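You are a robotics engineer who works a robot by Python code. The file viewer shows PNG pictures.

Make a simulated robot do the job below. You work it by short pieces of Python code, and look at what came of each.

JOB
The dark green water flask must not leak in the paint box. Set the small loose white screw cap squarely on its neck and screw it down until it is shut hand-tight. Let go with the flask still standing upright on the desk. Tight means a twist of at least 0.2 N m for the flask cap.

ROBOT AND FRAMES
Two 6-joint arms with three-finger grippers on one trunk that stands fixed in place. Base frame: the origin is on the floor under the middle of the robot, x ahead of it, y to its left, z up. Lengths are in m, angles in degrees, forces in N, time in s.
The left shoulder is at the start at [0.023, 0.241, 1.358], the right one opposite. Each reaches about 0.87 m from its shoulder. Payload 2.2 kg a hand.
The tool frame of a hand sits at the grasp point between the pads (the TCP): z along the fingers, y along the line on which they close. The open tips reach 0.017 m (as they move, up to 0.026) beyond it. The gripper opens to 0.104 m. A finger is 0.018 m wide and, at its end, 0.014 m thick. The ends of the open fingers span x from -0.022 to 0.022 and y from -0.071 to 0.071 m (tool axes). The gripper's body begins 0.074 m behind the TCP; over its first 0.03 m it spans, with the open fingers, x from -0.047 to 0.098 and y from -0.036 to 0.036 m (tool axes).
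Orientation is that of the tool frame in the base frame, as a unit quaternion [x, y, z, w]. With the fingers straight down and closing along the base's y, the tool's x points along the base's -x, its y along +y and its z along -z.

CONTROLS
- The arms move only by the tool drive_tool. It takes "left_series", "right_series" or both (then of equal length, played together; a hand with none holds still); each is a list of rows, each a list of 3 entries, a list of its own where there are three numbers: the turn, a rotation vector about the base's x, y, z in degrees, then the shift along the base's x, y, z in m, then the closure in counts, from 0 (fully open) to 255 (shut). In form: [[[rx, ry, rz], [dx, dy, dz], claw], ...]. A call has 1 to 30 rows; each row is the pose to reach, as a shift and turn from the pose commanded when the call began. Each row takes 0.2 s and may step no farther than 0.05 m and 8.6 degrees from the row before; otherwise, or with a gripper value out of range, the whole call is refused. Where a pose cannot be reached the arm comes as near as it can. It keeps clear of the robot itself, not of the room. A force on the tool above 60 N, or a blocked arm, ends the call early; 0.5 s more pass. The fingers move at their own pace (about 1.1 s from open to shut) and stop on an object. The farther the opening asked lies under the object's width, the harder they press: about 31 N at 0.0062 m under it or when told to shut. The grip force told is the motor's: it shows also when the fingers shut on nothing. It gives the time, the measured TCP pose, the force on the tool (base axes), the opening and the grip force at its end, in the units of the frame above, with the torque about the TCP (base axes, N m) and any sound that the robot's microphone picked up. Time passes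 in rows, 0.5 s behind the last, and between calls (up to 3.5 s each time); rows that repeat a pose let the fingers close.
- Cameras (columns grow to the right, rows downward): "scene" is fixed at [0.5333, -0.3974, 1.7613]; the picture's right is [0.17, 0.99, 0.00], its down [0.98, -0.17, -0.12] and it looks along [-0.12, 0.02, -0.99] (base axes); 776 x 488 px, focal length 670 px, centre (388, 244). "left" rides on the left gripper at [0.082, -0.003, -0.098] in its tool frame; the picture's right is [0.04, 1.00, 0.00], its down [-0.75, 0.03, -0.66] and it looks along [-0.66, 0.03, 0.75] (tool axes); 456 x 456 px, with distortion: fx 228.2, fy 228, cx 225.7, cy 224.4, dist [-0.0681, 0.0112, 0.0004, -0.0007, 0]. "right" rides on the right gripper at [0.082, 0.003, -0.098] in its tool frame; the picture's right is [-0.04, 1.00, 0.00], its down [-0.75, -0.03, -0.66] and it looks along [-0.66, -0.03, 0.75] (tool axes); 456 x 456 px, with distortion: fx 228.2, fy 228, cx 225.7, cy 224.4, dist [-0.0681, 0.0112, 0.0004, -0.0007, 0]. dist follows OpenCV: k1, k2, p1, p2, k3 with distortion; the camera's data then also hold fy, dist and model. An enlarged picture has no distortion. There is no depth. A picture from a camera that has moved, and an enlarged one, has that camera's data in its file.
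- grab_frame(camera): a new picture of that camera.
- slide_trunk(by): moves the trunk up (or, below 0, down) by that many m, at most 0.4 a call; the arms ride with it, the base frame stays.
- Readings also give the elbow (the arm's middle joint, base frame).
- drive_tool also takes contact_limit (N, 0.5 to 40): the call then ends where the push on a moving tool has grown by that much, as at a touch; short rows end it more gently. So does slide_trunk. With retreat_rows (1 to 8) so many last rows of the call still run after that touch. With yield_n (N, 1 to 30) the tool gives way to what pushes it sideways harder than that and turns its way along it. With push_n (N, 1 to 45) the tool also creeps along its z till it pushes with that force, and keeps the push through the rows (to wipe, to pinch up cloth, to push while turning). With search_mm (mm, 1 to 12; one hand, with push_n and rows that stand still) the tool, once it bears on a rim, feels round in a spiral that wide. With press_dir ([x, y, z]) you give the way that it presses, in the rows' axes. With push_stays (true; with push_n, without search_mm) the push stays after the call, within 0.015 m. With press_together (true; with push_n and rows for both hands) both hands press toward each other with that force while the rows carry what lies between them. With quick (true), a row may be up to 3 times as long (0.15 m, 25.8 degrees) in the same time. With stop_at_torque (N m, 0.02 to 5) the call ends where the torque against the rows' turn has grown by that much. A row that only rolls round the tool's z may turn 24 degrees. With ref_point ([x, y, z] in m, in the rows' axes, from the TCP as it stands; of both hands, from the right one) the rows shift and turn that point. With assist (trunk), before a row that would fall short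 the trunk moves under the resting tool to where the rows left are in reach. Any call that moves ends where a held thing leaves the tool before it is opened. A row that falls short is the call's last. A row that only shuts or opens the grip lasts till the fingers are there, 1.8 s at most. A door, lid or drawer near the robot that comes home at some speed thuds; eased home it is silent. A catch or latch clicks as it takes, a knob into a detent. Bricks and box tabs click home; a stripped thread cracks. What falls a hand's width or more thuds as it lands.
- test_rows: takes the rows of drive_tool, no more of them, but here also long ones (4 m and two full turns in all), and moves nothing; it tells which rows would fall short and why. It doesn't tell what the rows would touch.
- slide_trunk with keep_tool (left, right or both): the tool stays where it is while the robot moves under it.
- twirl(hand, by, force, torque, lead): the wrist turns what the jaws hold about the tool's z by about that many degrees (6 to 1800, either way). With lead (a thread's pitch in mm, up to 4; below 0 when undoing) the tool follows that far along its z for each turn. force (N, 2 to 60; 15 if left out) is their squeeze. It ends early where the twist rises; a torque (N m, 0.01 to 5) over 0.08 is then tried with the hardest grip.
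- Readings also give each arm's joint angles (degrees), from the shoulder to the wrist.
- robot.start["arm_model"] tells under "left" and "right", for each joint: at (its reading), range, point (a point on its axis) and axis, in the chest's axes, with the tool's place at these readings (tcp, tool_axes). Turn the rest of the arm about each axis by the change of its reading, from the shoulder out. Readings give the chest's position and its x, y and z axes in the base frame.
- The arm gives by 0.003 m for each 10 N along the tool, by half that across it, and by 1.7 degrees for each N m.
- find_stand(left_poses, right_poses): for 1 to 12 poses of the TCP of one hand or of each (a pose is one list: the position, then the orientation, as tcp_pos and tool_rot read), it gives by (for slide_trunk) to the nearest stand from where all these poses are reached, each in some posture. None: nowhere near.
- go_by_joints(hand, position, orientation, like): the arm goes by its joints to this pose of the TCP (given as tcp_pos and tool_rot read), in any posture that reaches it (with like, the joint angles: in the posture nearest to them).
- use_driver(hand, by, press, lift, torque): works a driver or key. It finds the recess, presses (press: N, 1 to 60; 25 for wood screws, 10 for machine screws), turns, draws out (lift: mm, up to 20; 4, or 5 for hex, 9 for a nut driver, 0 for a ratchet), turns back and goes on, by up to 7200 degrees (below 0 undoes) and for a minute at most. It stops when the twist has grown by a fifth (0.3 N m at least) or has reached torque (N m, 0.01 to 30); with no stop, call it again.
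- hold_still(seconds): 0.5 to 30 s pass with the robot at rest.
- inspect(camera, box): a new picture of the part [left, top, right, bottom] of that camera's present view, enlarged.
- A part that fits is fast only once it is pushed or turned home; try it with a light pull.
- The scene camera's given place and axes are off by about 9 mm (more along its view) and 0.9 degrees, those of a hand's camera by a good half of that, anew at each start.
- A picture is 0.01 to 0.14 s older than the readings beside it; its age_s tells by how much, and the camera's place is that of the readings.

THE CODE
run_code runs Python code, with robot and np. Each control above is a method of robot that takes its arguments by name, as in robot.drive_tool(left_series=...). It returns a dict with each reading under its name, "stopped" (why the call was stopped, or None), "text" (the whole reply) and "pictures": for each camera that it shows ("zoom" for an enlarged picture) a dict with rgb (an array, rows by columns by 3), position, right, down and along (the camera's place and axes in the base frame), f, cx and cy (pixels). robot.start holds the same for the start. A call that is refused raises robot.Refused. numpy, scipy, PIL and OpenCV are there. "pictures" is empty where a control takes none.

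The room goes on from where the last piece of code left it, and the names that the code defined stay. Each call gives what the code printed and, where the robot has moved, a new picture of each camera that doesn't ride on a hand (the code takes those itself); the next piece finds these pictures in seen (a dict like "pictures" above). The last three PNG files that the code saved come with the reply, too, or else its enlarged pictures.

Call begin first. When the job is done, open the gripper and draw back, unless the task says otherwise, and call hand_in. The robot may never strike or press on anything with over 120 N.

Request:
begin()

```text
The code runs in /workdir/runs/start0.
time_s: 0.0
left_tcp_pos: [0.502, 0.2407, 0.9152]
left_tool_rot: [0.0, 1.0, 0.0, -0.001]
left_contact_force: [-0.3, -0.3, 0.7]
left_moment: [-0.03, 0.03, 0.0]
left_gripper_width: 0.1041
left_gripper_force: 0.1
left_joint angles: [24.8, 0.0, 0.0, 84.1, -0.1, -108.3, 0.0]
left_elbow: [0.1869, 0.2397, 1.0564]
right_tcp_pos: [0.3129, -0.4091, 1.0539]
right_tool_rot: [0.0, 1.0, 0.0, 0.0]
right_contact_force: [-0.6, -0.1, -1.3]
right_moment: [-0.01, 0.0, 0.0]
right_gripper_width: 0.104
right_gripper_force: 0.0
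right_joint angles: [-7.4, 73.1, 0.0, 127.4, 71.8, -93.7, 35.6]
right_elbow: [0.0394, -0.5685, 1.2567]
trunk travel left (down, up): [-0.55, 0.192]
chest position: [0.0028, 0.0011, 1.3572]
chest axes: [[0.9999, 0.0, -0.0103], [0.0, 1.0, 0.0001], [0.0103, -0.0001, 0.9999]]
at 0 s; pictures: scene
```

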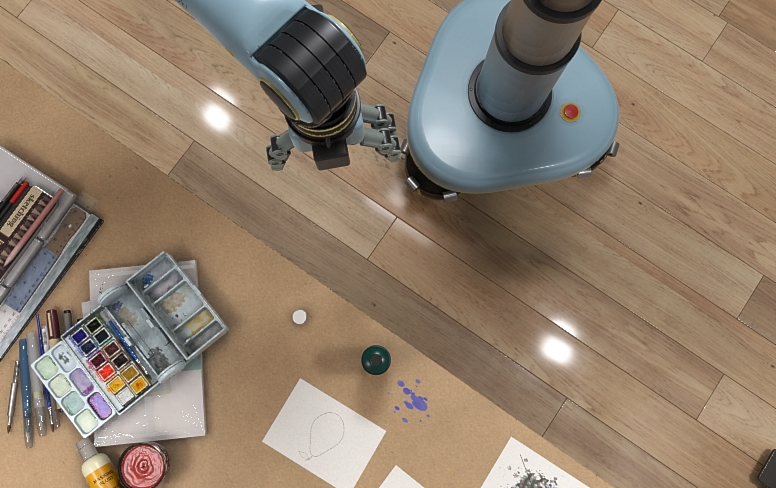

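```python
import numpy as np
from PIL import Image
print(robot.start.keys())
print(robot.start["arm_model"])
p=robot.start['pictures']['scene']
print({k:v for k,v in p.items() if k!='rgb'})
r=robot.inspect(camera='scene',box=[270,290,430,400])
Image.fromarray(r['pictures']['zoom']['rgb']).save('z.png')
print({k:v for k,v in r['pictures']['zoom'].items() if k!='rgb'})
for c in ['left','right']:
    r=robot.grab_frame(camera=c)
    Image.fromarray(r['pictures'][c]['rgb']).save(c+'.png')
    print({k:v for k,v in r['pictures'][c].items() if k!='rgb'})
```

```text
dict_keys(['stopped', 'text', 'time_s', 'left_tcp_pos', 'left_tool_rot', 'left_contact_force', 'left_moment', 'left_gripper_width', 'left_gripper_force', 'left_joint angles', 'left_elbow', 'right_tcp_pos', 'right_tool_rot', 'right_contact_force', 'right_moment', 'right_gripper_width', 'right_gripper_force', 'right_joint angles', 'right_elbow', 'trunk travel left (down, up)', 'chest position', 'chest axes', 'pictures', 'arm_model'])
{'left': {'at': [24.79, -0.03, 0.0, 84.1, -0.05, -108.31, -0.05], 'range': [[-66.0, 170.0], [-23.0, 147.0], [0.0, 0.0], [2.0, 144.0], [-164.0, 164.0], [-115.0, 115.0], [-172.0, 172.0]], 'point': [[0.0196, 0.1704, 0.0002], [0.0196, 0.2414, 0.0002], [0.0628, 0.2413, -0.0932], [0.1912, 0.2411, -0.2986], [0.297, 0.2411, -0.2945], [0.5008, 0.2411, -0.2247], [0.5013, 0.2411, -0.2797]], 'axis': [[0.0, -1.0, 0.0001], [0.9077, 0.0001, 0.4196], [0.0, 0.0, 0.0], [-0.0003, -1.0, 0.0007], [-0.9461, 0.0, -0.324], [0.0, -1.0, -0.0001], [-0.0104, -0.0001, 0.9999]], 'slides': [False, False, False, False, False, False, False], 'tcp': [0.503, 0.2411, -0.4368], 'tool_axes': [[-0.9999, 0.0008, -0.0104], [0.0008, 1.0, 0.0002], [0.0104, 0.0001, -0.9999]]}, 'right': {'at': [-7.37, 73.14, 0.0, 127.41, 71.78, -93.71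, 35.62], 'range': [[-66.0, 170.0], [-23.0, 147.0], [0.0, 0.0], [2.0, 144.0], [-164.0, 164.0], [-115.0, 115.0], [-172.0, 172.0]], 'point': [[0.0196, -0.17, 0.0003], [0.0196, -0.241, 0.0003], [0.0158, -0.3396, -0.0293], [0.037, -0.5695, -0.1023], [0.1366, -0.5337, -0.1042], [0.3112, -0.4084, -0.0885], [0.3117, -0.4084, -0.1434]], 'axis': [[0.0, -1.0, 0.0001], [-0.9918, 0.0, 0.128], [0.0, 0.0, 0.0], [0.1225, -0.2898, 0.9492], [0.8103, 0.5814, 0.073], [0.5826, -0.8127, 0.0061], [0.0104, -0.0001, -0.9999]], 'slides': [False, False, False, False, False, False, False], 'tcp': [0.3134, -0.4084, -0.3006], 'tool_axes': [[-0.9999, -0.0003, -0.0104], [-0.0003, 1.0, -0.0001], [0.0104, -0.0001, -0.9999]]}}
{'position': array([ 0.5333, -0.3974,  1.7613]), 'right': array([0.1689, 0.9856, 0.    ]), 'down': array([ 0.9779, -0.1675, -0.1249]), 'along': array([-0.1231,  0.0211, -0.9922]), 'f': 670.4, 'cx': 388.0, 'cy': 244.0, 'age_s': 0.028}
{'position': array([ 0.5333, -0.3974,  1.7613]), 'right': array([0.1689, 0.9856, 0.    ]), 'down': array([ 0.9779, -0.1675, -0.1249]), 'along': array([-0.1231,  0.0211, -0.9922]), 'f': 2974.1, 'cx': 556.6, 'cy': -204.1, 'age_s': 0.028}
{'position': array([0.4209, 0.238 , 1.0154]), 'right': array([-4.030e-02,  9.992e-01,  1.000e-04]), 'down': array([0.754 , 0.0303, 0.6561]), 'along': array([ 0.6556,  0.0265, -0.7547]), 'f': 228.2, 'cx': 225.7, 'cy': 224.4, 'fy': 228.0, 'dist': array([-0.0681,  0.0112,  0.0004, -0.0007,  0.    ]), 'model': 'radial', 'age_s': 0.044}
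{'position': array([ 0.2324, -0.4063,  1.1513]), 'right': array([4.020e-02, 9.992e-01, 2.000e-04]), 'down': array([ 0.7536, -0.0304,  0.6566]), 'along': array([ 0.6561, -0.0262, -0.7542]), 'f': 228.2, 'cx': 225.7, 'cy': 224.4, 'fy': 228.0, 'dist': array([-0.0681,  0.0112,  0.0004, -0.0007,  0.    ]), 'model': 'radial', 'age_s': 0.045}
at 0 s; pictures: z.png, left.png, right.png
```

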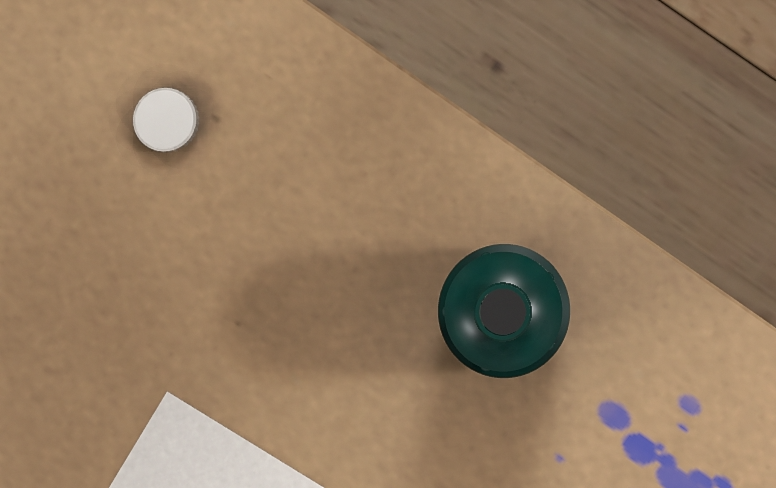

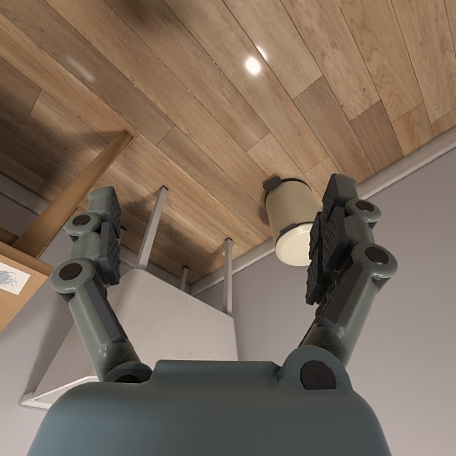

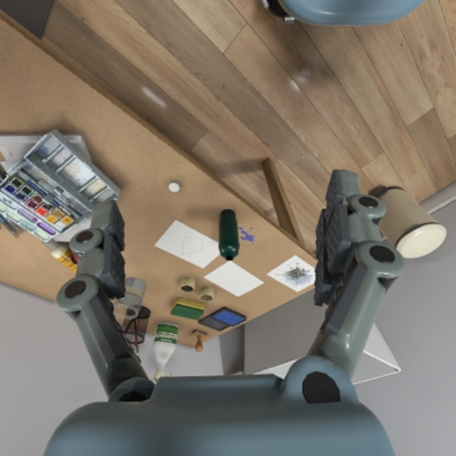

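```python
import cv2
from scipy.spatial.transform import Rotation as R
def ray(p,u,v):
    if 'dist' in p and p.get('dist') is not None:
        K=np.array([[p['f'],0,p['cx']],[0,p.get('fy',p['f']),p['cy']],[0,0,1]])
        x,y=cv2.undistortPoints(np.array([[[u,v]]],float),K,np.array(p['dist'],float))[0,0]
    else:
        x=(u-p['cx'])/p['f']; y=(v-p['cy'])/p.get('fy',p['f'])
    d=np.array(p['along'])+x*np.array(p['right'])+y*np.array(p['down'])
    return np.array(p['position'],float),d/np.linalg.norm(d)
def tri(rs):
    A=np.zeros((3,3));b=np.zeros(3)
    for o,d in rs:
        M=np.eye(3)-np.outer(d,d);A+=M;b+=M@o
    X=np.linalg.solve(A,b)
    return X,[float(np.linalg.norm(np.cross(X-o,d))) for o,d in rs]
def atz(r,z):
    o,d=r; return o+d*(z-o[2])/d[2]
def proj(p,X):
    X=np.array(X,float)-p['position']
    x=X@p['right']/(X@p['along']);y=X@p['down']/(X@p['along'])
    if p.get('dist') is not None:
        k1,k2,p1,p2,k3=p['dist'];r2=x*x+y*y;s=1+k1*r2+k2*r2*r2+k3*r2**3
        x,y=x*s+2*p1*x*y+p2*(r2+2*x*x),y*s+p1*(r2+2*y*y)+2*p2*x*y
    return p['cx']+p['f']*x,p['cy']+p.get('fy',p['f'])*y
def zoom(cam,box,name='z.png'):
    p=robot.inspect(camera=cam,box=[int(b) for b in box])['pictures']['zoom']
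    Image.fromarray(p['rgb']).save(name);return p
def grab(cam,name=None):
    p=robot.grab_frame(camera=cam)['pictures'][cam]
    Image.fromarray(p['rgb']).save(name or cam+'.png');return p
zs0=zoom('scene',[270,290,430,400],'zs.png')
zr0=zoom('right',[160,170,260,270],'zr.png')
print({k:v for k,v in zr0.items() if k!='rgb'},zr0['rgb'].shape)
```

```text
{'position': array([ 0.2324, -0.4063,  1.1513]), 'right': array([4.020e-02, 9.992e-01, 2.000e-04]), 'down': array([ 0.7536, -0.0304,  0.6566]), 'along': array([ 0.6561, -0.0262, -0.7542]), 'f': 1030.1, 'cx': 299.6, 'cy': 248.1, 'age_s': 0.045} (456, 456, 3)
at 0 s; pictures: zs.png, zr.png
```

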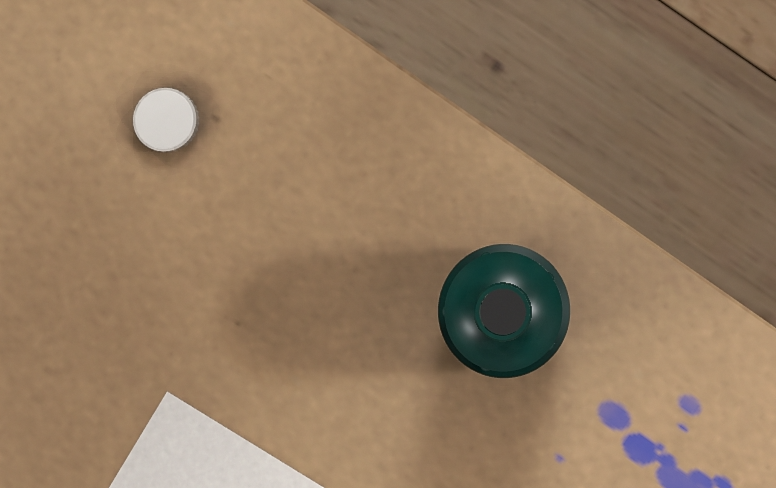

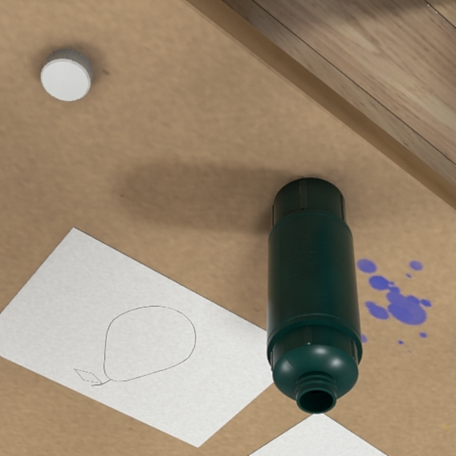

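```python
for n,a,b in [('cap',(164,119.5),(65.5,79.5)),('neck',(504,312),(316.5,399)),('paper',(167,392),(74,227)),('blot',(689,405),(416,266)),('spot',(216,118),(106,72)),('spot2',(560,457),(364,339))]:
    print(n,tri([ray(zs0,*a),ray(zr0,*b)]))
print(robot.start['text'])
```

```text
cap (array([ 0.49290814, -0.52928085,  0.72272172]), [0.0005138751799230619, 0.0005138751799228899])
neck (array([ 0.57204887, -0.4162935 ,  0.86007548]), [0.003681322598372755, 0.00368132259837283])
paper (array([ 0.58504874, -0.54230569,  0.72289767]), [0.0003821626377672877, 0.00038216263776706964])
blot (array([ 0.6190186 , -0.36154489,  0.72550263]), [0.004662939839252422, 0.004662939839252553])
spot (array([ 0.4952288 , -0.51192487,  0.71309488]), [3.138968469303071e-05, 3.1389684693316144e-05])
spot2 (array([ 0.6236936 , -0.40004823,  0.77658486]), [0.01186425431993572, 0.01186425431993566])
time_s: 0.0
left_tcp_pos: [0.502, 0.2407, 0.9152]
left_tool_rot: [0.0, 1.0, 0.0, -0.001]
left_contact_force: [-0.3, -0.3, 0.7]
left_moment: [-0.03, 0.03, 0.0]
left_gripper_width: 0.1041
left_gripper_force: 0.1
left_joint angles: [24.8, 0.0, 0.0, 84.1, -0.1, -108.3, 0.0]
left_elbow: [0.1869, 0.2397, 1.0564]
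right_tcp_pos: [0.3129, -0.4091, 1.0539]
right_tool_rot: [0.0, 1.0, 0.0, 0.0]
right_contact_force: [-0.6, -0.1, -1.3]
right_moment: [-0.01, 0.0, 0.0]
right_gripper_width: 0.104
right_gripper_force: 0.0
right_joint angles: [-7.4, 73.1, 0.0, 127.4, 71.8, -93.7, 35.6]
right_elbow: [0.0394, -0.5685, 1.2567]
trunk travel left (down, up): [-0.55, 0.192]
chest position: [0.0028, 0.0011, 1.3572]
chest axes: [[0.9999, 0.0, -0.0103], [0.0, 1.0, 0.0001], [0.0103, -0.0001, 0.9999]]
at 0 s; pictures: none, as the robot has not moved
```

```python
def quat(zdir,xdir):
    z=np.array(zdir,float);z/=np.linalg.norm(z)
    x=np.array(xdir,float);x-=z*(x@z);x/=np.linalg.norm(x)
    y=np.cross(z,x)
    return R.from_matrix(np.c_[x,y,z]).as_quat()
def side(az,pitch,up=1):
    a,p=np.radians([az,pitch])
    return quat([np.cos(a)*np.cos(p),np.sin(a)*np.cos(p),-np.sin(p)],[0,0,up])
rp=[0.572,-0.416,0.865,0,1,0,0]
for az in [-50,-40]:
  for pitch in [0,10,20,30]:
    for z in [0.79]:
        lp=[0.572,-0.416,z]+list(map(float,side(az,pitch)))
        try:
            r=robot.find_stand(left_poses=[lp]); r2=robot.find_stand(left_poses=[lp],right_poses=[rp])
            print(az,pitch,z,r['text'],'|',r2['text'])
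        except Exception as e: print(e)
```

```text
-50 0 0.79 by: None | by: None
-50 10 0.79 by: None | by: None
-50 20 0.79 by: None | by: None
-50 30 0.79 by: None | by: None
-40 0 0.79 by: None | by: None
-40 10 0.79 by: None | by: None
-40 20 0.79 by: None | by: None
-40 30 0.79 by: None | by: None
at 0 s; pictures: scene
```

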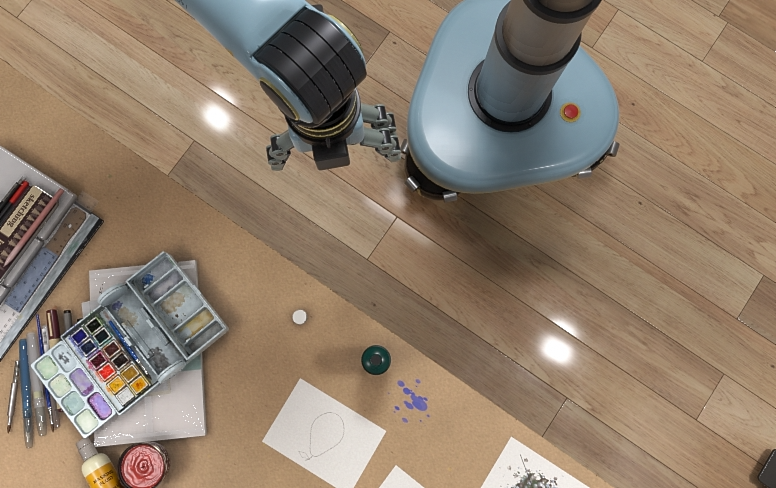

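```python
from scipy.optimize import least_squares
AM=robot.start['arm_model']
S=dict(robot.start)
def fk(h,q,chest=None,axes=None):
    m=AM[h]; T=np.eye(4); pts=[]
    for i in range(7):
        a=np.array(m['axis'][i]);p=np.array(m['point'][i])
        pts.append(T[:3,:3]@p+T[:3,3])
        if np.linalg.norm(a)<.5: continue
        Rm=R.from_rotvec(a/np.linalg.norm(a)*np.radians(q[i]-m['at'][i])).as_matrix()
        Ti=np.eye(4);Ti[:3,:3]=Rm;Ti[:3,3]=p-Rm@p
        T=T@Ti
    pos=T[:3,:3]@np.array(m['tcp'])+T[:3,3]; Rt=T[:3,:3]@np.array(m['tool_axes']).T
    C=np.array(S['chest axes'] if axes is None else axes).T; c=np.array(S['chest position'] if chest is None else chest)
    return C@pos+c,C@Rt,[C@p+c for p in pts]
def ik(h,pos,qt,q0,dz=0):
    Rt=R.from_quat(qt).as_matrix(); idx=[0,1,3,4,5,6]; rg=np.array(AM[h]['range'])[idx]
    c=np.array(S['chest position'])+[0,0,dz]
    def f(x):
        q=np.zeros(7);q[idx]=x
        p,Rm,_=fk(h,q,c)
        return np.r_[p-pos,0.2*R.from_matrix(Rm@Rt.T).as_rotvec()]
    s=least_squares(f,np.clip(np.array(q0,float)[idx],rg[:,0]+.1,rg[:,1]-.1),bounds=(rg[:,0],rg[:,1]))
    q=np.zeros(7);q[idx]=s.x
    return q.round(1),round(float(np.linalg.norm(s.fun)),4)
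np.set_printoptions(precision=4,suppress=True,linewidth=160)
print(fk('right',S['right_joint angles'])[:2])
qr=S['right_joint angles'];ql=S['left_joint angles']
for dz in [-0.1,-0.15,-0.2]:
    print('dz',dz)
    print(' cap',ik('right',np.array([0.493,-0.529,0.73]),[0,1,0,0],qr,dz))
    print(' flask',ik('right',np.array([0.572,-0.416,0.81]),[0,1,0,0],qr,dz),ik('right',np.array([0.572,-0.416,0.92]),[0,1,0,0],qr,dz))
    for P in [(0.48,-0.15),(0.48,-0.1),(0.52,-0.12)]:
        print(' P',P,'R',ik('right',np.array([*P,0.88]),[0,1,0,0],qr,dz),ik('right',np.array([*P,0.95]),[0,1,0,0],qr,dz))
        for az in [-90,-70,-50]:
            print('    L',az,ik('left',np.array([*P,0.80]),side(az,0),[20,-10,0,70,60,-60,0],dz),ik('left',np.array([*P,0.80]),side(az,0),[20,-10,0,70,-90,60,0],dz))
```

```text
(array([ 0.3129, -0.4071,  1.0531]), array([[-0.9999, -0.0004, -0.0005],
       [-0.0004,  1.    ,  0.0011],
       [ 0.0005,  0.0011, -0.9999]]))
dz -0.1
 cap (array([ 33.3,  29.1,   0. ,  43.4,  24.5, -80.6, -21. ]), 0.0)
 flask (array([ 42.1,  18. ,   0. ,  50.4,  13.4, -93.3, -11.4]), 0.0) (array([  45.1,   20.4,    0. ,   64.6,   15.3, -110.4,   -9.1]), 0.0)
 P (0.48, -0.15) R (array([  23.4,  -15.9,    0. ,   95. ,  -17.3, -115. ,   -1.9]), 0.0117) (array([  23.6,  -23. ,    0. ,  103.7,  -30.1, -115. ,   -8.5]), 0.0437)
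    L -90 (array([ 40.3, -15.7,   0. ,  10.5,  86.9, -73.3,  50.7]), 0.0061) (array([  40.3,  -15.7,    0. ,   10.5,  -93.1,   73.3, -129.3]), 0.006)
    L -70 (array([ 16.5, -19.5,   0. ,  47.8,  84.9, -59.1,  61.8]), 0.0) (array([  16.5,  -19.5,    0. ,   47.8,  -95.2,   59.1, -118.2]), 0.0)
    L -50 (array([  8. , -23. ,   0. ,  54.1,  95.6, -45.7,  50.7]), 0.0155) (array([   8. ,  -23. ,    0. ,   54.1,  -84.4,   45.7, -129.3]), 0.0156)
 P (0.48, -0.1) R (array([  24.9,  -22.5,    0. ,   91.2,  -22.9, -115. ,   -0.6]), 0.0017) (array([  26.3,  -23. ,    0. ,   98. ,  -22.7, -115. ,   -2.7]), 0.0423)
    L -90 (array([ 35.1, -11.6,   0. ,  21.4,  85.7, -79.2,  56.3]), 0.0) (array([  35. ,  -11.6,    0. ,   21.6,  -94.3,   79.2, -123.6]), 0.0)
    L -70 (array([ 13.7, -15. ,   0. ,  54.5,  85.7, -62.8,  66.1]), 0.0) (array([  13.7,  -15. ,    0. ,   54.6,  -94.3,   62.8, -113.9]), 0.0)
    L -50 (array([  2.3, -21.1,   0. ,  65.9,  89.5, -45.1,  60.1]), 0.0) (array([   2.3,  -21.1,    0. ,   66. ,  -90.5,   45.1, -119.9]), 0.0)
 P (0.52, -0.12) R (array([  31.8,  -16.7,    0. ,   82.2,  -15.6, -113.7,    2.5]), 0.0) (array([  32.6,  -21.1,    0. ,   89.9,  -23.6, -115. ,   -1.2]), 0.0311)
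    L -90 (array([ 42.8, -12.9,   0. ,  10.5,  87.2, -73.1,  53.1]), 0.0206) (array([  42.8,  -12.9,    0. ,   10.5,  -92.8,   73.1, -126.9]), 0.0205)
    L -70 (array([ 25.1, -15.4,   0. ,  37. ,  91. , -60.3,  58.8]), 0.0) (array([  25.1,  -15.4,    0. ,   37.1,  -89. ,   60.3, -121.2]), 0.0)
    L -50 (array([ 11.5, -21.1,   0. ,  53.9,  94.9, -42.3,  54.9]), 0.0) (array([  11.4,  -21.1,    0. ,   53.9,  -85.1,   42.3, -125.1]), 0.0)
dz -0.15
 cap (array([ 30.7,  31.9,   0. ,  55.5,  27.2, -89.8, -17.4]), 0.0)
 flask (array([  42.6,   19.2,    0. ,   58.4,   14.5, -101.7,  -10.2]), 0.0) (array([  48.3,   21.2,    0. ,   67.3,   16.2, -115. ,   -8.8]), 0.0077)
 P (0.48, -0.15) R (array([  23.3,  -21. ,    0. ,  101.4,  -26.5, -115. ,   -6.5]), 0.0355) (array([  25.7,  -23. ,    0. ,  107.5,  -30.2, -115. ,  -10.2]), 0.0668)
    L -90 (array([ 28. , -17.5,   0. ,  41.7,  78.2, -77. ,  70.5]), 0.0) (array([  28. ,  -17.5,    0. ,   41.8, -101.9,   77. , -109.5]), 0.0)
    L -70 (array([ 11.5, -22.2,   0. ,  63.7,  75.2, -61. ,  74.6]), 0.0) (array([  11.5,  -22.2,    0. ,   63.8, -104.9,   61. , -105.4]), 0.0)
    L -50 (array([  6.5, -23. ,   0. ,  64.3,  87. , -49.8,  62.8]), 0.0348) (array([   6.5,  -23. ,    0. ,   64.3,  -93. ,   49.8, -117.2]), 0.0349)
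 P (0.48, -0.1) R (array([  25.7,  -23. ,    0. ,   96.2,  -23. , -115. ,   -2.2]), 0.0306) (array([  28.1,  -23. ,    0. ,  102.1,  -21.9, -115. ,   -3.7]), 0.0704)
    L -90 (array([ 24.9, -13.1,   0. ,  48.8,  80.1, -81.4,  73.9]), 0.0) (array([  24.9,  -13.1,    0. ,   48.9, -100. ,   81.4, -106. ]), 0.0)
    L -70 (array([  9.7, -17.2,   0. ,  69.1,  78. , -64.3,  77.9]), 0.0) (array([   9.7,  -17.2,    0. ,   69.1, -102. ,   64.3, -102.1]), 0.0)
    L -50 (array([ -0.3, -23. ,   0. ,  77.2,  79.1, -47.7,  72.2]), 0.0071) (array([  -0.3,  -23. ,    0. ,   77.3, -100.9,   47.7, -107.8]), 0.0072)
 P (0.52, -0.12) R (array([  32.5,  -19.5,    0. ,   87.6,  -20.5, -115. ,    0.2]), 0.0215) (array([  34.2,  -23. ,    0. ,   94.1,  -27.1, -115. ,   -3.6]), 0.054)
    L -90 (array([ 41.2, -13.4,   0. ,  20.5,  85.3, -77.5,  61.6]), 0.0) (array([  41. ,  -13.4,    0. ,   20.8,  -94.8,   77.5, -118.3]), 0.0)
    L -70 (array([ 18.7, -17.4,   0. ,  56.3,  80.9, -61.1,  73.8]), 0.0) (array([  18.7,  -17.4,    0. ,   56.3,  -99.1,   61.1, -106.2]), 0.0)
    L -50 (array([  8.1, -23. ,   0. ,  66.9,  82.2, -44.1,  69.2]), 0.0066) (array([   8.1,  -23. ,    0. ,   66.9,  -97.8,   44.1, -110.8]), 0.0067)
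dz -0.2
 cap (array([ 30.4,  34.5,   0. ,  63.8,  29.7, -97.5, -14.6]), 0.0)
 flask (array([  44.6,   20.2,    0. ,   63.8,   15.2, -109. ,   -9.3]), 0.0) (array([  51.7,   22.5,    0. ,   67.9,   18.2, -115. ,   -8.7]), 0.0323)
 P (0.48, -0.15) R (array([  24.8,  -23. ,    0. ,  106. ,  -30.1, -115. ,   -9.5]), 0.0572) (array([  28.5,  -23. ,    0. ,  110.4,  -30.6, -115. ,  -11.7]), 0.0914)
    L -90 (array([ 23.6, -19.6,   0. ,  57.6,  73.3, -79.7,  82.1]), 0.0) (array([  23.6,  -19.6,    0. ,   57.6, -106.7,   79.7,  -97.9]), 0.0)
    L -70 (array([ 11.1, -23. ,   0. ,  72.1,  71.3, -65.3,  82.9]), 0.0124) (array([  11.1,  -23. ,    0. ,   72.1, -108.7,   65.3,  -97.1]), 0.0125)
    L -50 (array([  6.2, -23. ,   0. ,  73.2,  80.2, -54.2,  73.7]), 0.0526) (array([   6.2,  -23. ,    0. ,   73.2,  -99.7,   54.3, -106.3]), 0.0526)
 P (0.48, -0.1) R (array([  27.3,  -23. ,    0. ,  100.6,  -22.2, -115. ,   -3.3]), 0.0593) (array([  30.7,  -23. ,    0. ,  105.4,  -21.3, -115. ,   -4.4]), 0.0968)
    L -90 (array([ 21.7, -14.7,   0. ,  62.9,  76.9, -83.4,  84.7]), 0.0) (array([  21.6,  -14.7,    0. ,   62.9, -103.1,   83.4,  -95.3]), 0.0)
    L -70 (array([  7.8, -19.6,   0. ,  80.2,  71.5, -66.7,  87.7]), 0.0) (array([   7.7,  -19.6,    0. ,   80.2, -108.6,   66.7,  -92.3]), 0.0)
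    L -50 (array([  0.1, -23. ,   0. ,  85. ,  73.6, -52.6,  81.8]), 0.0235) (array([   0.1,  -23. ,    0. ,   85. , -106.4,   52.6,  -98.2]), 0.0236)
 P (0.52, -0.12) R (array([  33.2,  -23. ,    0. ,   92.9,  -27.2, -115. ,   -3.1]), 0.0446) (array([  37.1,  -23. ,    0. ,   96.6,  -27.2, -115. ,   -4.6]), 0.0779)
    L -90 (array([ 32. , -14.9,   0. ,  46.4,  79.1, -79.8,  78.7]), 0.0) (array([  31.9,  -14.9,    0. ,   46.5, -100.9,   79.8, -101.2]), 0.0)
    L -70 (array([ 15.9, -19.6,   0. ,  69. ,  73.3, -63.1,  84.9]), 0.0) (array([  15.9,  -19.6,    0. ,   69. , -106.7,   63.1,  -95.1]), 0.0)
    L -50 (array([  8.1, -23. ,   0. ,  74.9,  75.5, -48.9,  79.6]), 0.023) (array([   8.1,  -23. ,    0. ,   74.9, -104.5,   48.9, -100.4]), 0.0231)
at 0 s; pictures: none, as the robot has not moved
```

```python
def marg(h,q):
    rg=np.array(AM[h]['range']);idx=[0,1,3,4,5,6]
    m=np.minimum(q-rg[:,0],rg[:,1]-q); m[3]=min(q[3]-22,m[3])
    return m[idx].min()
res=[]
for x in [0.44,0.48,0.52,0.56]:
  for y in [-0.18,-0.15,-0.12,-0.09]:
    for zc in [0.80,0.83,0.86,0.89]:
      a,ea=ik('right',np.array([x,y,zc]),[0,1,0,0],[25,-15,0,80,-15,-105,0],-0.05)
      b,eb=ik('right',np.array([x,y,zc+0.03]),[0,1,0,0],[25,-15,0,80,-15,-105,0],-0.05)
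      if max(ea,eb)>1e-3: continue
      for az in [-80,-70,-60]:
        for pitch in [0,15]:
          c,ec=ik('left',np.array([x,y,zc-0.09]),side(az,pitch),[20,-15,0,50,80,-60,60],-0.05)
          if ec<1e-3: res.append((min(marg('right',a),marg('right',b),marg('left',c)),x,y,zc,az,pitch,b,c))
res.sort(key=lambda r:-r[0])
for r in res[:25]: print(r)
```

```text
(np.float64(6.100000000000001), 0.56, -0.12, 0.89, -60, 15, array([  38.6,  -14.3,    0. ,   69.2,  -11.8, -107.8,    5.3]), array([ 30. , -16.9,   0. ,  28.9,  83.6, -42. ,  62.4]))
(np.float64(5.800000000000001), 0.52, -0.12, 0.86, -60, 15, array([  29.8,  -15.9,    0. ,   78. ,  -14.5, -107.7,    3.4]), array([ 23.5, -17.2,   0. ,  32.8,  84.5, -42.6,  58.8]))
(np.float64(5.600000000000001), 0.48, -0.12, 0.83, -60, 15, array([  21.5,  -17.4,    0. ,   85. ,  -16.9, -106.1,    1.6]), array([ 18.8, -17.2,   0. ,  32.9,  88. , -43. ,  52.3]))
(np.float64(5.399999999999999), 0.56, -0.09, 0.89, -60, 15, array([  39.3,  -17.6,    0. ,   66.7,  -14.2, -106.4,    7.1]), array([ 26.6, -14.5,   0. ,  36. ,  80.4, -45.1,  67.5]))
(np.float64(4.399999999999999), 0.44, -0.15, 0.83, -70, 15, array([  14.5,  -15.3,    0. ,   95.9,  -15.8, -109.6,   -1.7]), array([ 18.2, -18.6,   0. ,  32.6,  79.8, -49.6,  54.3]))
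(np.float64(4.200000000000003), 0.48, -0.12, 0.86, -70, 15, array([  22.7,  -18.3,    0. ,   88.5,  -18.1, -110.8,    0.5]), array([ 19.6, -16.3,   0. ,  39.6,  75.3, -53. ,  64.2]))
(np.float64(4.200000000000003), 0.48, -0.12, 0.86, -60, 15, array([  22.7,  -18.3,    0. ,   88.5,  -18.1, -110.8,    0.5]), array([ 12.5, -18.7,   0. ,  48.5,  75.6, -44.5,  66.1]))
(np.float64(4.199999999999999), 0.44, -0.12, 0.8, -60, 15, array([  13.5,  -18.8,    0. ,   90.3,  -18.8, -103.3,   -0.1]), array([ 16.1, -17. ,   0. ,  29.3,  94.1, -43.8,  43.3]))
(np.float64(3.6000000000000014), 0.52, -0.09, 0.86, -60, 15, array([  30.4,  -19.4,    0. ,   75.7,  -17.5, -106.2,    4.9]), array([ 20.6, -14.8,   0. ,  39. ,  82. , -45.4,  63.3]))
(np.float64(3.0), 0.44, -0.12, 0.83, -70, 15, array([  14.5,  -20. ,    0. ,   94.3,  -20.4, -108. ,   -1.5]), array([ 15.1, -16.2,   0. ,  39.4,  77.9, -52.7,  58.4]))
(np.float64(3.0), 0.44, -0.12, 0.83, -60, 15, array([  14.5,  -20. ,    0. ,   94.3,  -20.4, -108. ,   -1.5]), array([  8.4, -18.6,   0. ,  47.2,  80.3, -44.5,  58.5]))
(np.float64(2.8000000000000007), 0.52, -0.09, 0.89, -70, 15, array([  31.7,  -20.2,    0. ,   79. ,  -18.4, -110.7,    4. ]), array([ 23.3, -13.5,   0. ,  42.1,  74. , -56. ,  70.8]))
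(np.float64(2.8000000000000007), 0.52, -0.09, 0.89, -60, 15, array([  31.7,  -20.2,    0. ,   79. ,  -18.4, -110.7,    4. ]), array([ 16. , -16. ,   0. ,  51.8,  72.4, -47.3,  74.6]))
(np.float64(2.799999999999997), 0.48, -0.15, 0.86, -70, 15, array([  22.6,  -14. ,    0. ,   90.2,  -14. , -112.2,   -0. ]), array([ 22.7, -18.6,   0. ,  32.9,  77.1, -49.7,  60.4]))
(np.float64(2.799999999999997), 0.52, -0.12, 0.89, -70, 15, array([  31.2,  -16.5,    0. ,   81.2,  -15.3, -112.2,    2.7]), array([ 25.5, -16.1,   0. ,  37.1,  74.3, -53. ,  68.3]))
(np.float64(2.799999999999997), 0.52, -0.12, 0.89, -60, 15, array([  31.2,  -16.5,    0. ,   81.2,  -15.3, -112.2,    2.7]), array([ 17.8, -18.6,   0. ,  47.6,  72.5, -44.5,  72.2]))
(np.float64(2.6999999999999993), 0.52, -0.09, 0.89, -60, 0, array([  31.7,  -20.2,    0. ,   79. ,  -18.4, -110.7,    4. ]), array([ 26.1, -13.4,   0. ,  24.7, 106.8, -55.9,  41.7]))
(np.float64(2.0), 0.44, -0.15, 0.83, -60, 15, array([  14.5,  -15.3,    0. ,   95.9,  -15.8, -109.6,   -1.7]), array([ 11. , -21. ,   0. ,  41.5,  82.3, -41.7,  54.3]))
(np.float64(1.8000000000000007), 0.44, -0.12, 0.86, -80, 15, array([  15.9,  -21.2,    0. ,   97.7,  -22.2, -112.5,   -3. ]), array([ 17.4, -15.7,   0. ,  43.3,  69.6, -63.1,  65.7]))
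(np.float64(1.8000000000000007), 0.44, -0.12, 0.86, -70, 15, array([  15.9,  -21.2,    0. ,   97.7,  -22.2, -112.5,   -3. ]), array([  9.9, -17.7,   0. ,  52.8,  69.8, -55.2,  68.5]))
(np.float64(1.8000000000000007), 0.44, -0.12, 0.86, -60, 0, array([  15.9,  -21.2,    0. ,   97.7,  -22.2, -112.5,   -3. ]), array([ 12.6, -16.8,   0. ,  36.3, 103.2, -55.1,  39.6]))
(np.float64(1.8000000000000007), 0.44, -0.12, 0.86, -60, 15, array([  15.9,  -21.2,    0. ,   97.7,  -22.2, -112.5,   -3. ]), array([  4. , -20.3,   0. ,  58.7,  70.9, -46.4,  68.6]))
(np.float64(1.8000000000000007), 0.48, -0.15, 0.86, -60, 15, array([  22.6,  -14. ,    0. ,   90.2,  -14. , -112.2,   -0. ]), array([ 14.9, -21.2,   0. ,  43. ,  77.2, -41.5,  62.3]))
(np.float64(1.8000000000000007), 0.48, -0.09, 0.83, -70, 15, array([  21.9,  -21.2,    0. ,   82.7,  -20.4, -104.5,    2.7]), array([ 25.3, -12.6,   0. ,  25.2,  85.4, -53.8,  52.8]))
(np.float64(1.8000000000000007), 0.48, -0.09, 0.83, -60, 15, array([  21.9,  -21.2,    0. ,   82.7,  -20.4, -104.5,    2.7]), array([ 15.9, -14.8,   0. ,  39.1,  85.5, -45.6,  57.1]))
at 0 s; pictures: none, as the robot has not moved
```

```python
G={'left':0,'right':0}
def upd(r):
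    for k,v in r.items():
        if k not in('pictures','text'): S[k]=v
    return r
def pose(h): return np.array(S[h+'_tcp_pos'],float),R.from_quat(S[h+'_tool_rot'])
def st(h):
    print(h,'pos',S[h+'_tcp_pos'],'rot',S[h+'_tool_rot'],'F',S[h+'_contact_force'],'M',S[h+'_moment'],'w',S[h+'_gripper_width'],'gf',S[h+'_gripper_force'],'q',S[h+'_joint angles'],'stopped',S.get('stopped'))
def down(yaw=0): return (R.from_euler('z',yaw,degrees=True)*R.from_quat([0,1,0,0])).as_quat()
def mkrows(dp,rv,g,step=0.02,astep=6,ease=True):
    dp=np.array(dp,float);rv=np.array(rv,float)
    k=1.5 if ease else 1
    n=int(max(1,np.ceil(k*np.linalg.norm(dp)/step),np.ceil(k*np.linalg.norm(rv)/astep)))
    n=min(n,30)
    t=np.arange(1,n+1)/n
    if ease: t=t*t*(3-2*t)
    return [[list(map(float,rv*s)),list(map(float,dp*s)),int(g)] for s in t]
def rel(h,dp=(0,0,0),rv=(0,0,0),g=None,step=0.02,astep=6,ease=True,test=False,**kw):
    if g is not None and not test: G[h]=g
    rows=mkrows(dp,rv,G[h],step,astep,ease)
    if test:
        r=robot.test_rows(**{h+'_series':rows});print(r['text']);return r
    r=upd(robot.drive_tool(**{h+'_series':rows},**kw))
    if r['stopped']: print('STOPPED',r['stopped'])
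    return r
def goto(h,pos,q=None,**kw):
    p,Rc=pose(h)
    rv=np.zeros(3) if q is None else (R.from_quat(q)*Rc.inv()).as_rotvec(degrees=True)
    return rel(h,np.array(pos)-p,rv,**kw)
r=upd(robot.slide_trunk(by=-0.1));print(r['text'])
goto('right',[0.45,-0.42,0.93],down(0),test=True)
r=goto('right',[0.45,-0.42,0.93],down(0));print(r['text'])
v1=grab('right','v1.png')
```

```text
time_s: 1.8
left_tcp_pos: [0.5023, 0.2404, 0.8164]
left_tool_rot: [0.0, 1.0, 0.0, 0.0]
left_contact_force: [-0.7, -0.1, 0.0]
left_moment: [0.02, 0.03, 0.01]
left_gripper_width: 0.1041
left_gripper_force: 0.0
left_joint angles: [25.2, -0.1, 0.0, 85.8, -0.1, -109.0, -0.1]
left_elbow: [0.1915, 0.2398, 0.9551]
right_tcp_pos: [0.3125, -0.4089, 0.9545]
right_tool_rot: [0.0, 1.0, 0.0, 0.001]
right_contact_force: [-0.2, 0.7, -0.5]
right_moment: [0.0, -0.03, 0.01]
right_gripper_width: 0.104
right_gripper_force: 0.0
right_joint angles: [-10.2, 80.4, 0.0, 128.6, 74.9, -86.3, 38.0]
right_elbow: [0.048, -0.578, 1.1959]
trunk travel left (down, up): [-0.45, 0.292]
chest position: [0.0092, -0.0002, 1.2577]
chest axes: [[0.9994, 0.0, -0.0346], [0.0, 1.0, 0.0001], [0.0346, -0.0001, 0.9994]]
right hand would fall short: row 6, 7, 8, 9, 10, 11 (row 6: joint 5 at its end (1 is at the shoulder); short by 0.01 m and 0.0 degrees; another posture of the arm reaches the last pose; with assist the robot looks for a place from which the rows are in reach)
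time_s: 3.5
left_tcp_pos: [0.502, 0.2415, 0.815]
left_tool_rot: [0.001, 1.0, 0.0, -0.001]
left_contact_force: [-0.2, 0.6, -0.9]
left_moment: [-0.03, -0.03, 0.03]
left_gripper_width: 0.1041
left_gripper_force: 0.0
left_joint angles: [25.2, -0.1, 0.0, 85.7, -0.1, -108.9, -0.1]
left_elbow: [0.1915, 0.2398, 0.9551]
right_tcp_pos: [0.3808, -0.4158, 0.9417]
right_tool_rot: [0.0, 1.0, 0.004, 0.001]
right_contact_force: [-0.3, 0.5, -0.8]
right_moment: [-0.03, -0.01, -0.02]
right_gripper_width: 0.104
right_gripper_force: 0.1
right_joint angles: [11.2, 47.7, 0.0, 115.2, 54.2, -115.0, 20.5]
right_elbow: [0.0993, -0.4922, 1.0333]
right hand out of reach, approached as far as the arm can: row 6 (row 6: joint 5 at its end (1 is at the shoulder); short by 0.01 m and 0.0 degrees)
right joints allow a turn about the tool's z of: [150.0, -190.0]
trunk travel left (down, up): [-0.45, 0.292]
chest position: [0.0092, -0.0003, 1.2577]
chest axes: [[0.9994, 0.0, -0.0345], [0.0, 1.0, 0.0002], [0.0345, -0.0002, 0.9994]]
at 3 s; pictures: scene, v1.png
```

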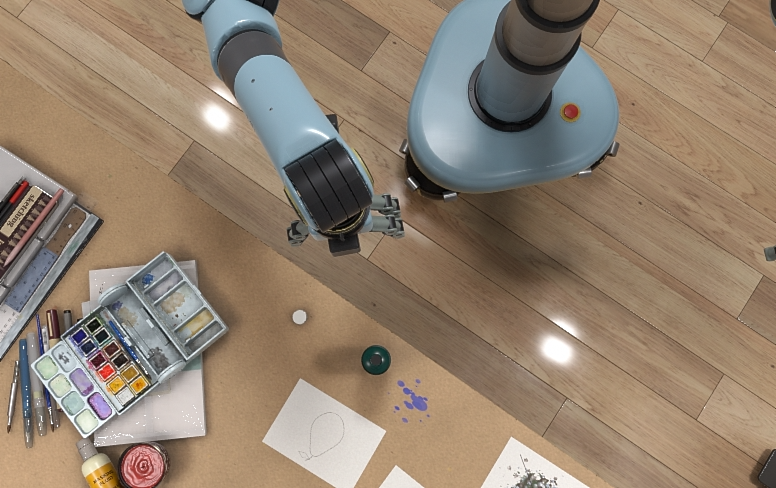

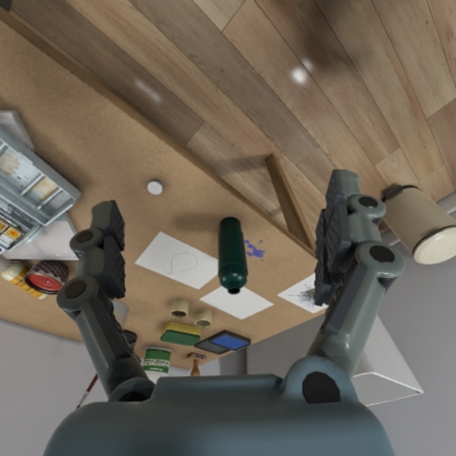

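```python
def safe(h,pos,q=None,**kw):
    p,Rc=pose(h)
    rv=np.zeros(3) if q is None else (R.from_quat(q)*Rc.inv()).as_rotvec(degrees=True)
    rows=mkrows(np.array(pos)-p,rv,G[h],kw.get('step',0.02),kw.get('astep',6))
    t=robot.test_rows(**{h+'_series':rows})['text']
    if 'short' in t and 'no row' not in t.lower():
        print('NOT MOVED:',t); raise RuntimeError('unreachable')
    return rel(h,np.array(pos)-p,rv,**kw)
za1=zoom('right',[135,165,275,305],'za1.png')
goto('right',[0.45,-0.42,0.86],down(0),test=True)
```

```text
every row is in reach
at 3 s; pictures: scene, za1.png
```

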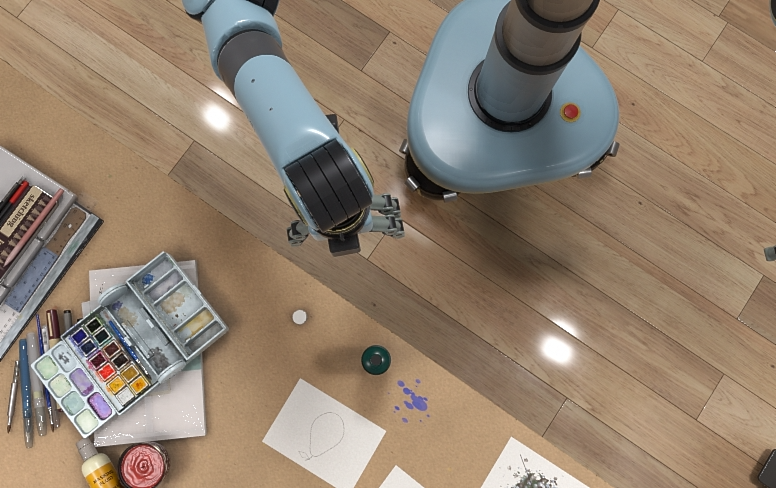

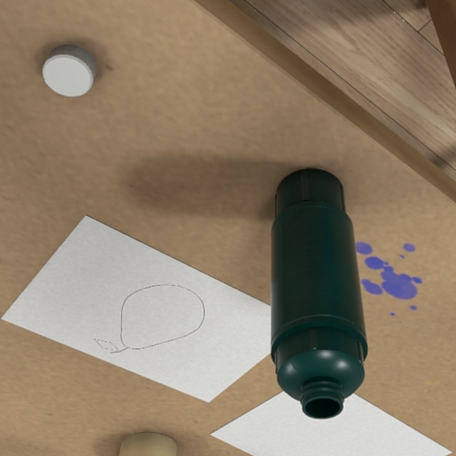

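```python
safe('right',[0.45,-0.42,0.86],down(0));st('right')
v2=grab('right','v2.png')
def zat(cam,X,half,name='z.png'):
    p=robot.grab_frame(camera=cam)['pictures'][cam]
    u,v=proj(p,X); H,W=p['rgb'].shape[:2]
    u=min(max(u,half),W-half);v=min(max(v,half),H-half)
    return zoom(cam,[round(u-half),round(v-half),round(u+half),round(v+half)],name)
zb1=zat('right',[0.572,-0.416,0.80],85,'zb1.png')
zb2=zat('right',[0.493,-0.529,0.72],38,'zb2.png')
```

```text
right pos [0.4523, -0.4193, 0.8599] rot [-0.001, 1.0, 0.0, 0.0] F [0.0, -0.4, 0.8] M [-0.01, -0.01, 0.0] w 0.104 gf 0.0 q [19.1, 30.6, 0.0, 94.2, 31.3, -110.8, 2.2] stopped None
at 6 s; pictures: scene, v2.png, zb1.png, zb2.png
```

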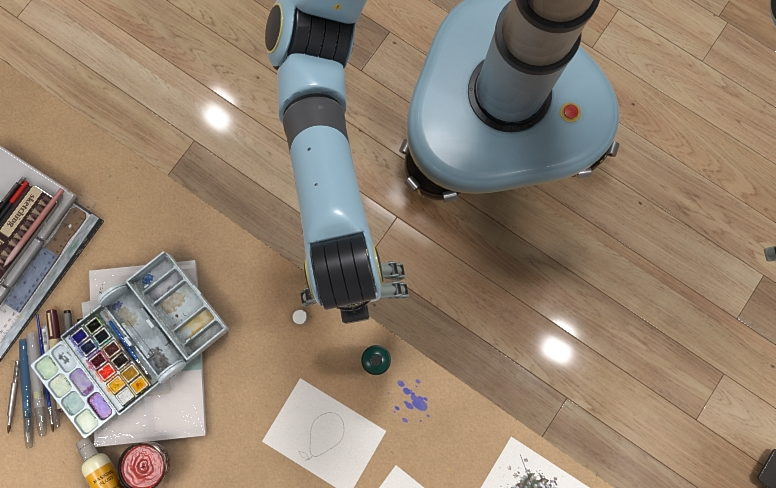

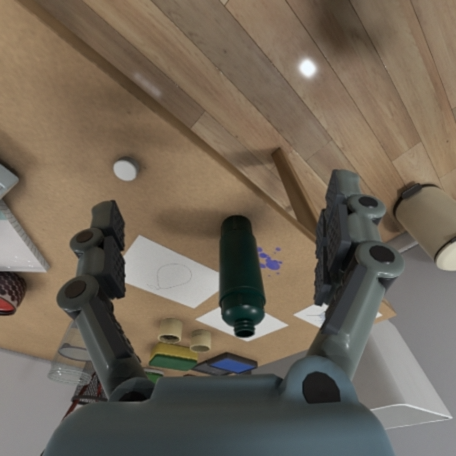

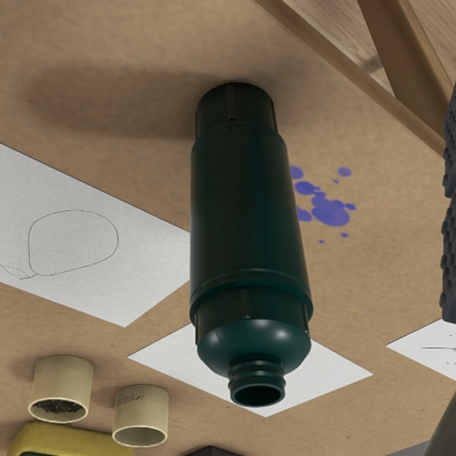

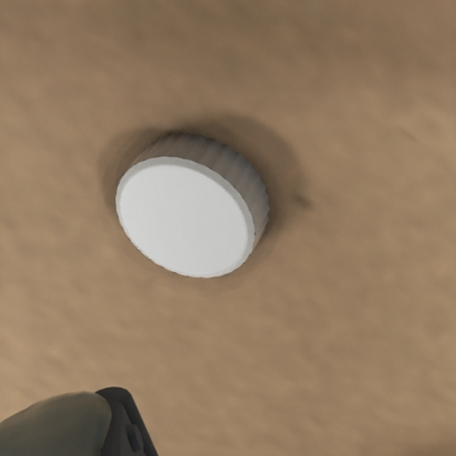

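```python
views={}
def snap(name,cam='right'):
    p=grab(cam,name+'.png'); p['tcp']=pose(cam); views[name]=p; return p
for p_ in (zb1,zb2,v2): p_['tcp']=pose('right')
safe('right',[0.48,-0.32,0.86],down(-55));st('right')
v3=snap('v3')
zc1=zat('right',[0.572,-0.416,0.80],85,'zc1.png');zc1['tcp']=pose('right')
zc2=zat('right',[0.493,-0.529,0.72],38,'zc2.png');zc2['tcp']=pose('right')
```

```text
NOT MOVED: right hand would fall short: row 11, 12, 13, 14 (row 11: joint 5 at its end (1 is at the shoulder); short by 0.009 m and 4.0 degrees; the last pose is in reach with the trunk moved by 0.05 m; with assist the robot looks for a place from which the rows are in reach)
Traceback (most recent call last):
  File "code10", line 6, in <module>
    safe('right',[0.48,-0.32,0.86],down(-55));st('right')
    ~~~~^^^^^^^^^^^^^^^^^^^^^^^^^^^^^^^^^^^^^
  File "code8", line 8, in safe
    print('NOT MOVED:',t); raise RuntimeError('unreachable')
                           ^^^^^^^^^^^^^^^^^^^^^^^^^^^^^^^^^
RuntimeError: unreachable
at 6 s; pictures: scene
```

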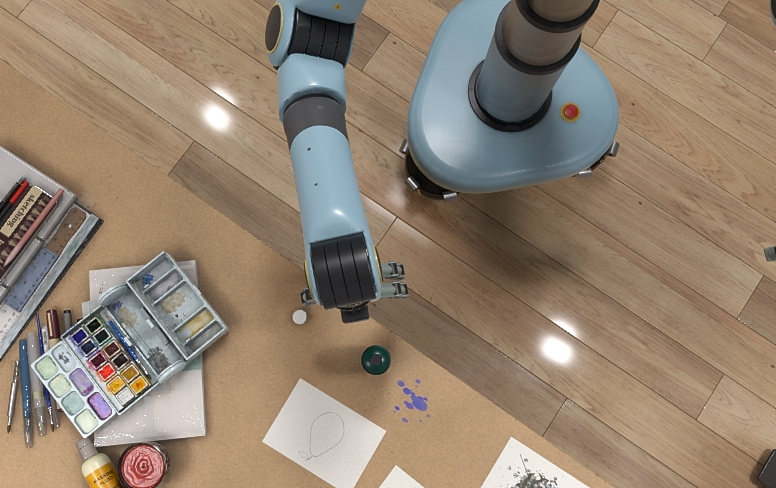

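```python
safe('right',[0.50,-0.32,0.835],down(-55));st('right')
v3=snap('v3')
zc1=zat('right',[0.572,-0.416,0.80],85,'zc1.png');zc1['tcp']=pose('right')
zc2=zat('right',[0.493,-0.529,0.72],38,'zc2.png');zc2['tcp']=pose('right')
```

```text
right pos [0.4979, -0.32, 0.8345] rot [0.462, 0.887, -0.002, -0.001] F [0.1, -0.3, 0.6] M [0.01, -0.01, -0.02] w 0.104 gf 0.0 q [25.6, 11.6, 0.0, 87.3, 11.1, -111.1, 54.4] stopped None
at 9 s; pictures: scene, v3.png, zc1.png, zc2.png
```

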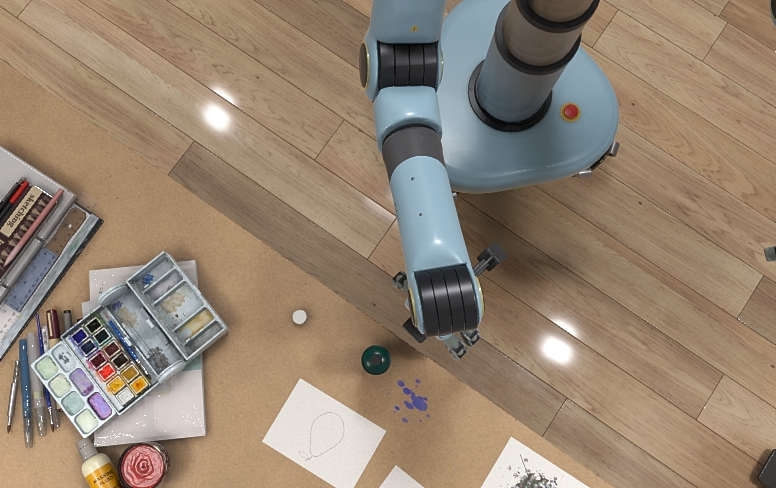

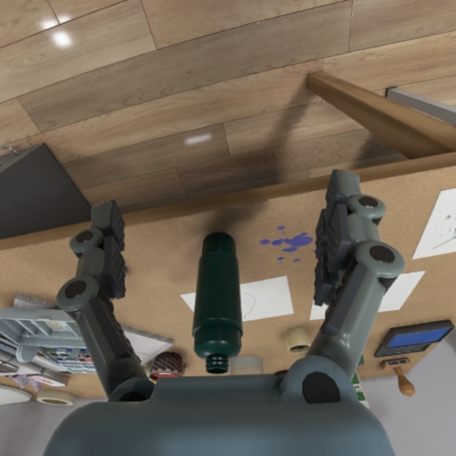

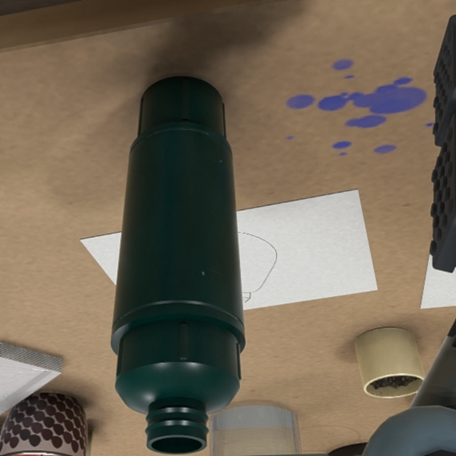

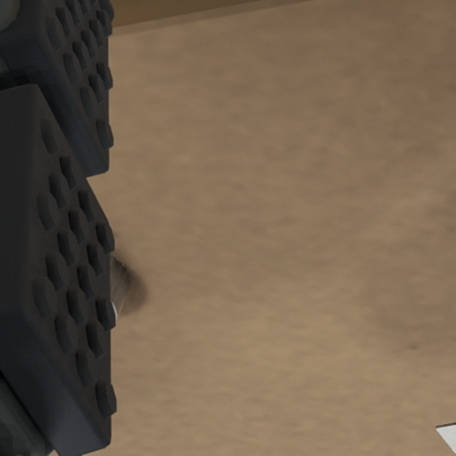

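```python
safe('right',[0.44,-0.42,0.85],down(0))
safe('right',[0.46,-0.53,0.86],down(45));st('right')
v4=snap('v4')
zd1=zat('right',[0.572,-0.416,0.80],85,'zd1.png');zd1['tcp']=pose('right')
zd2=zat('right',[0.493,-0.529,0.72],38,'zd2.png');zd2['tcp']=pose('right')
```

```text
right pos [0.4603, -0.5299, 0.8615] rot [-0.382, 0.924, 0.001, 0.003] F [0.2, 0.2, -1.1] M [-0.01, 0.03, 0.03] w 0.104 gf 0.1 q [23.1, 41.4, 0.0, 78.5, 39.3, -102.1, -52.6] stopped None
at 15 s; pictures: scene, v4.png, zd1.png, zd2.png
```

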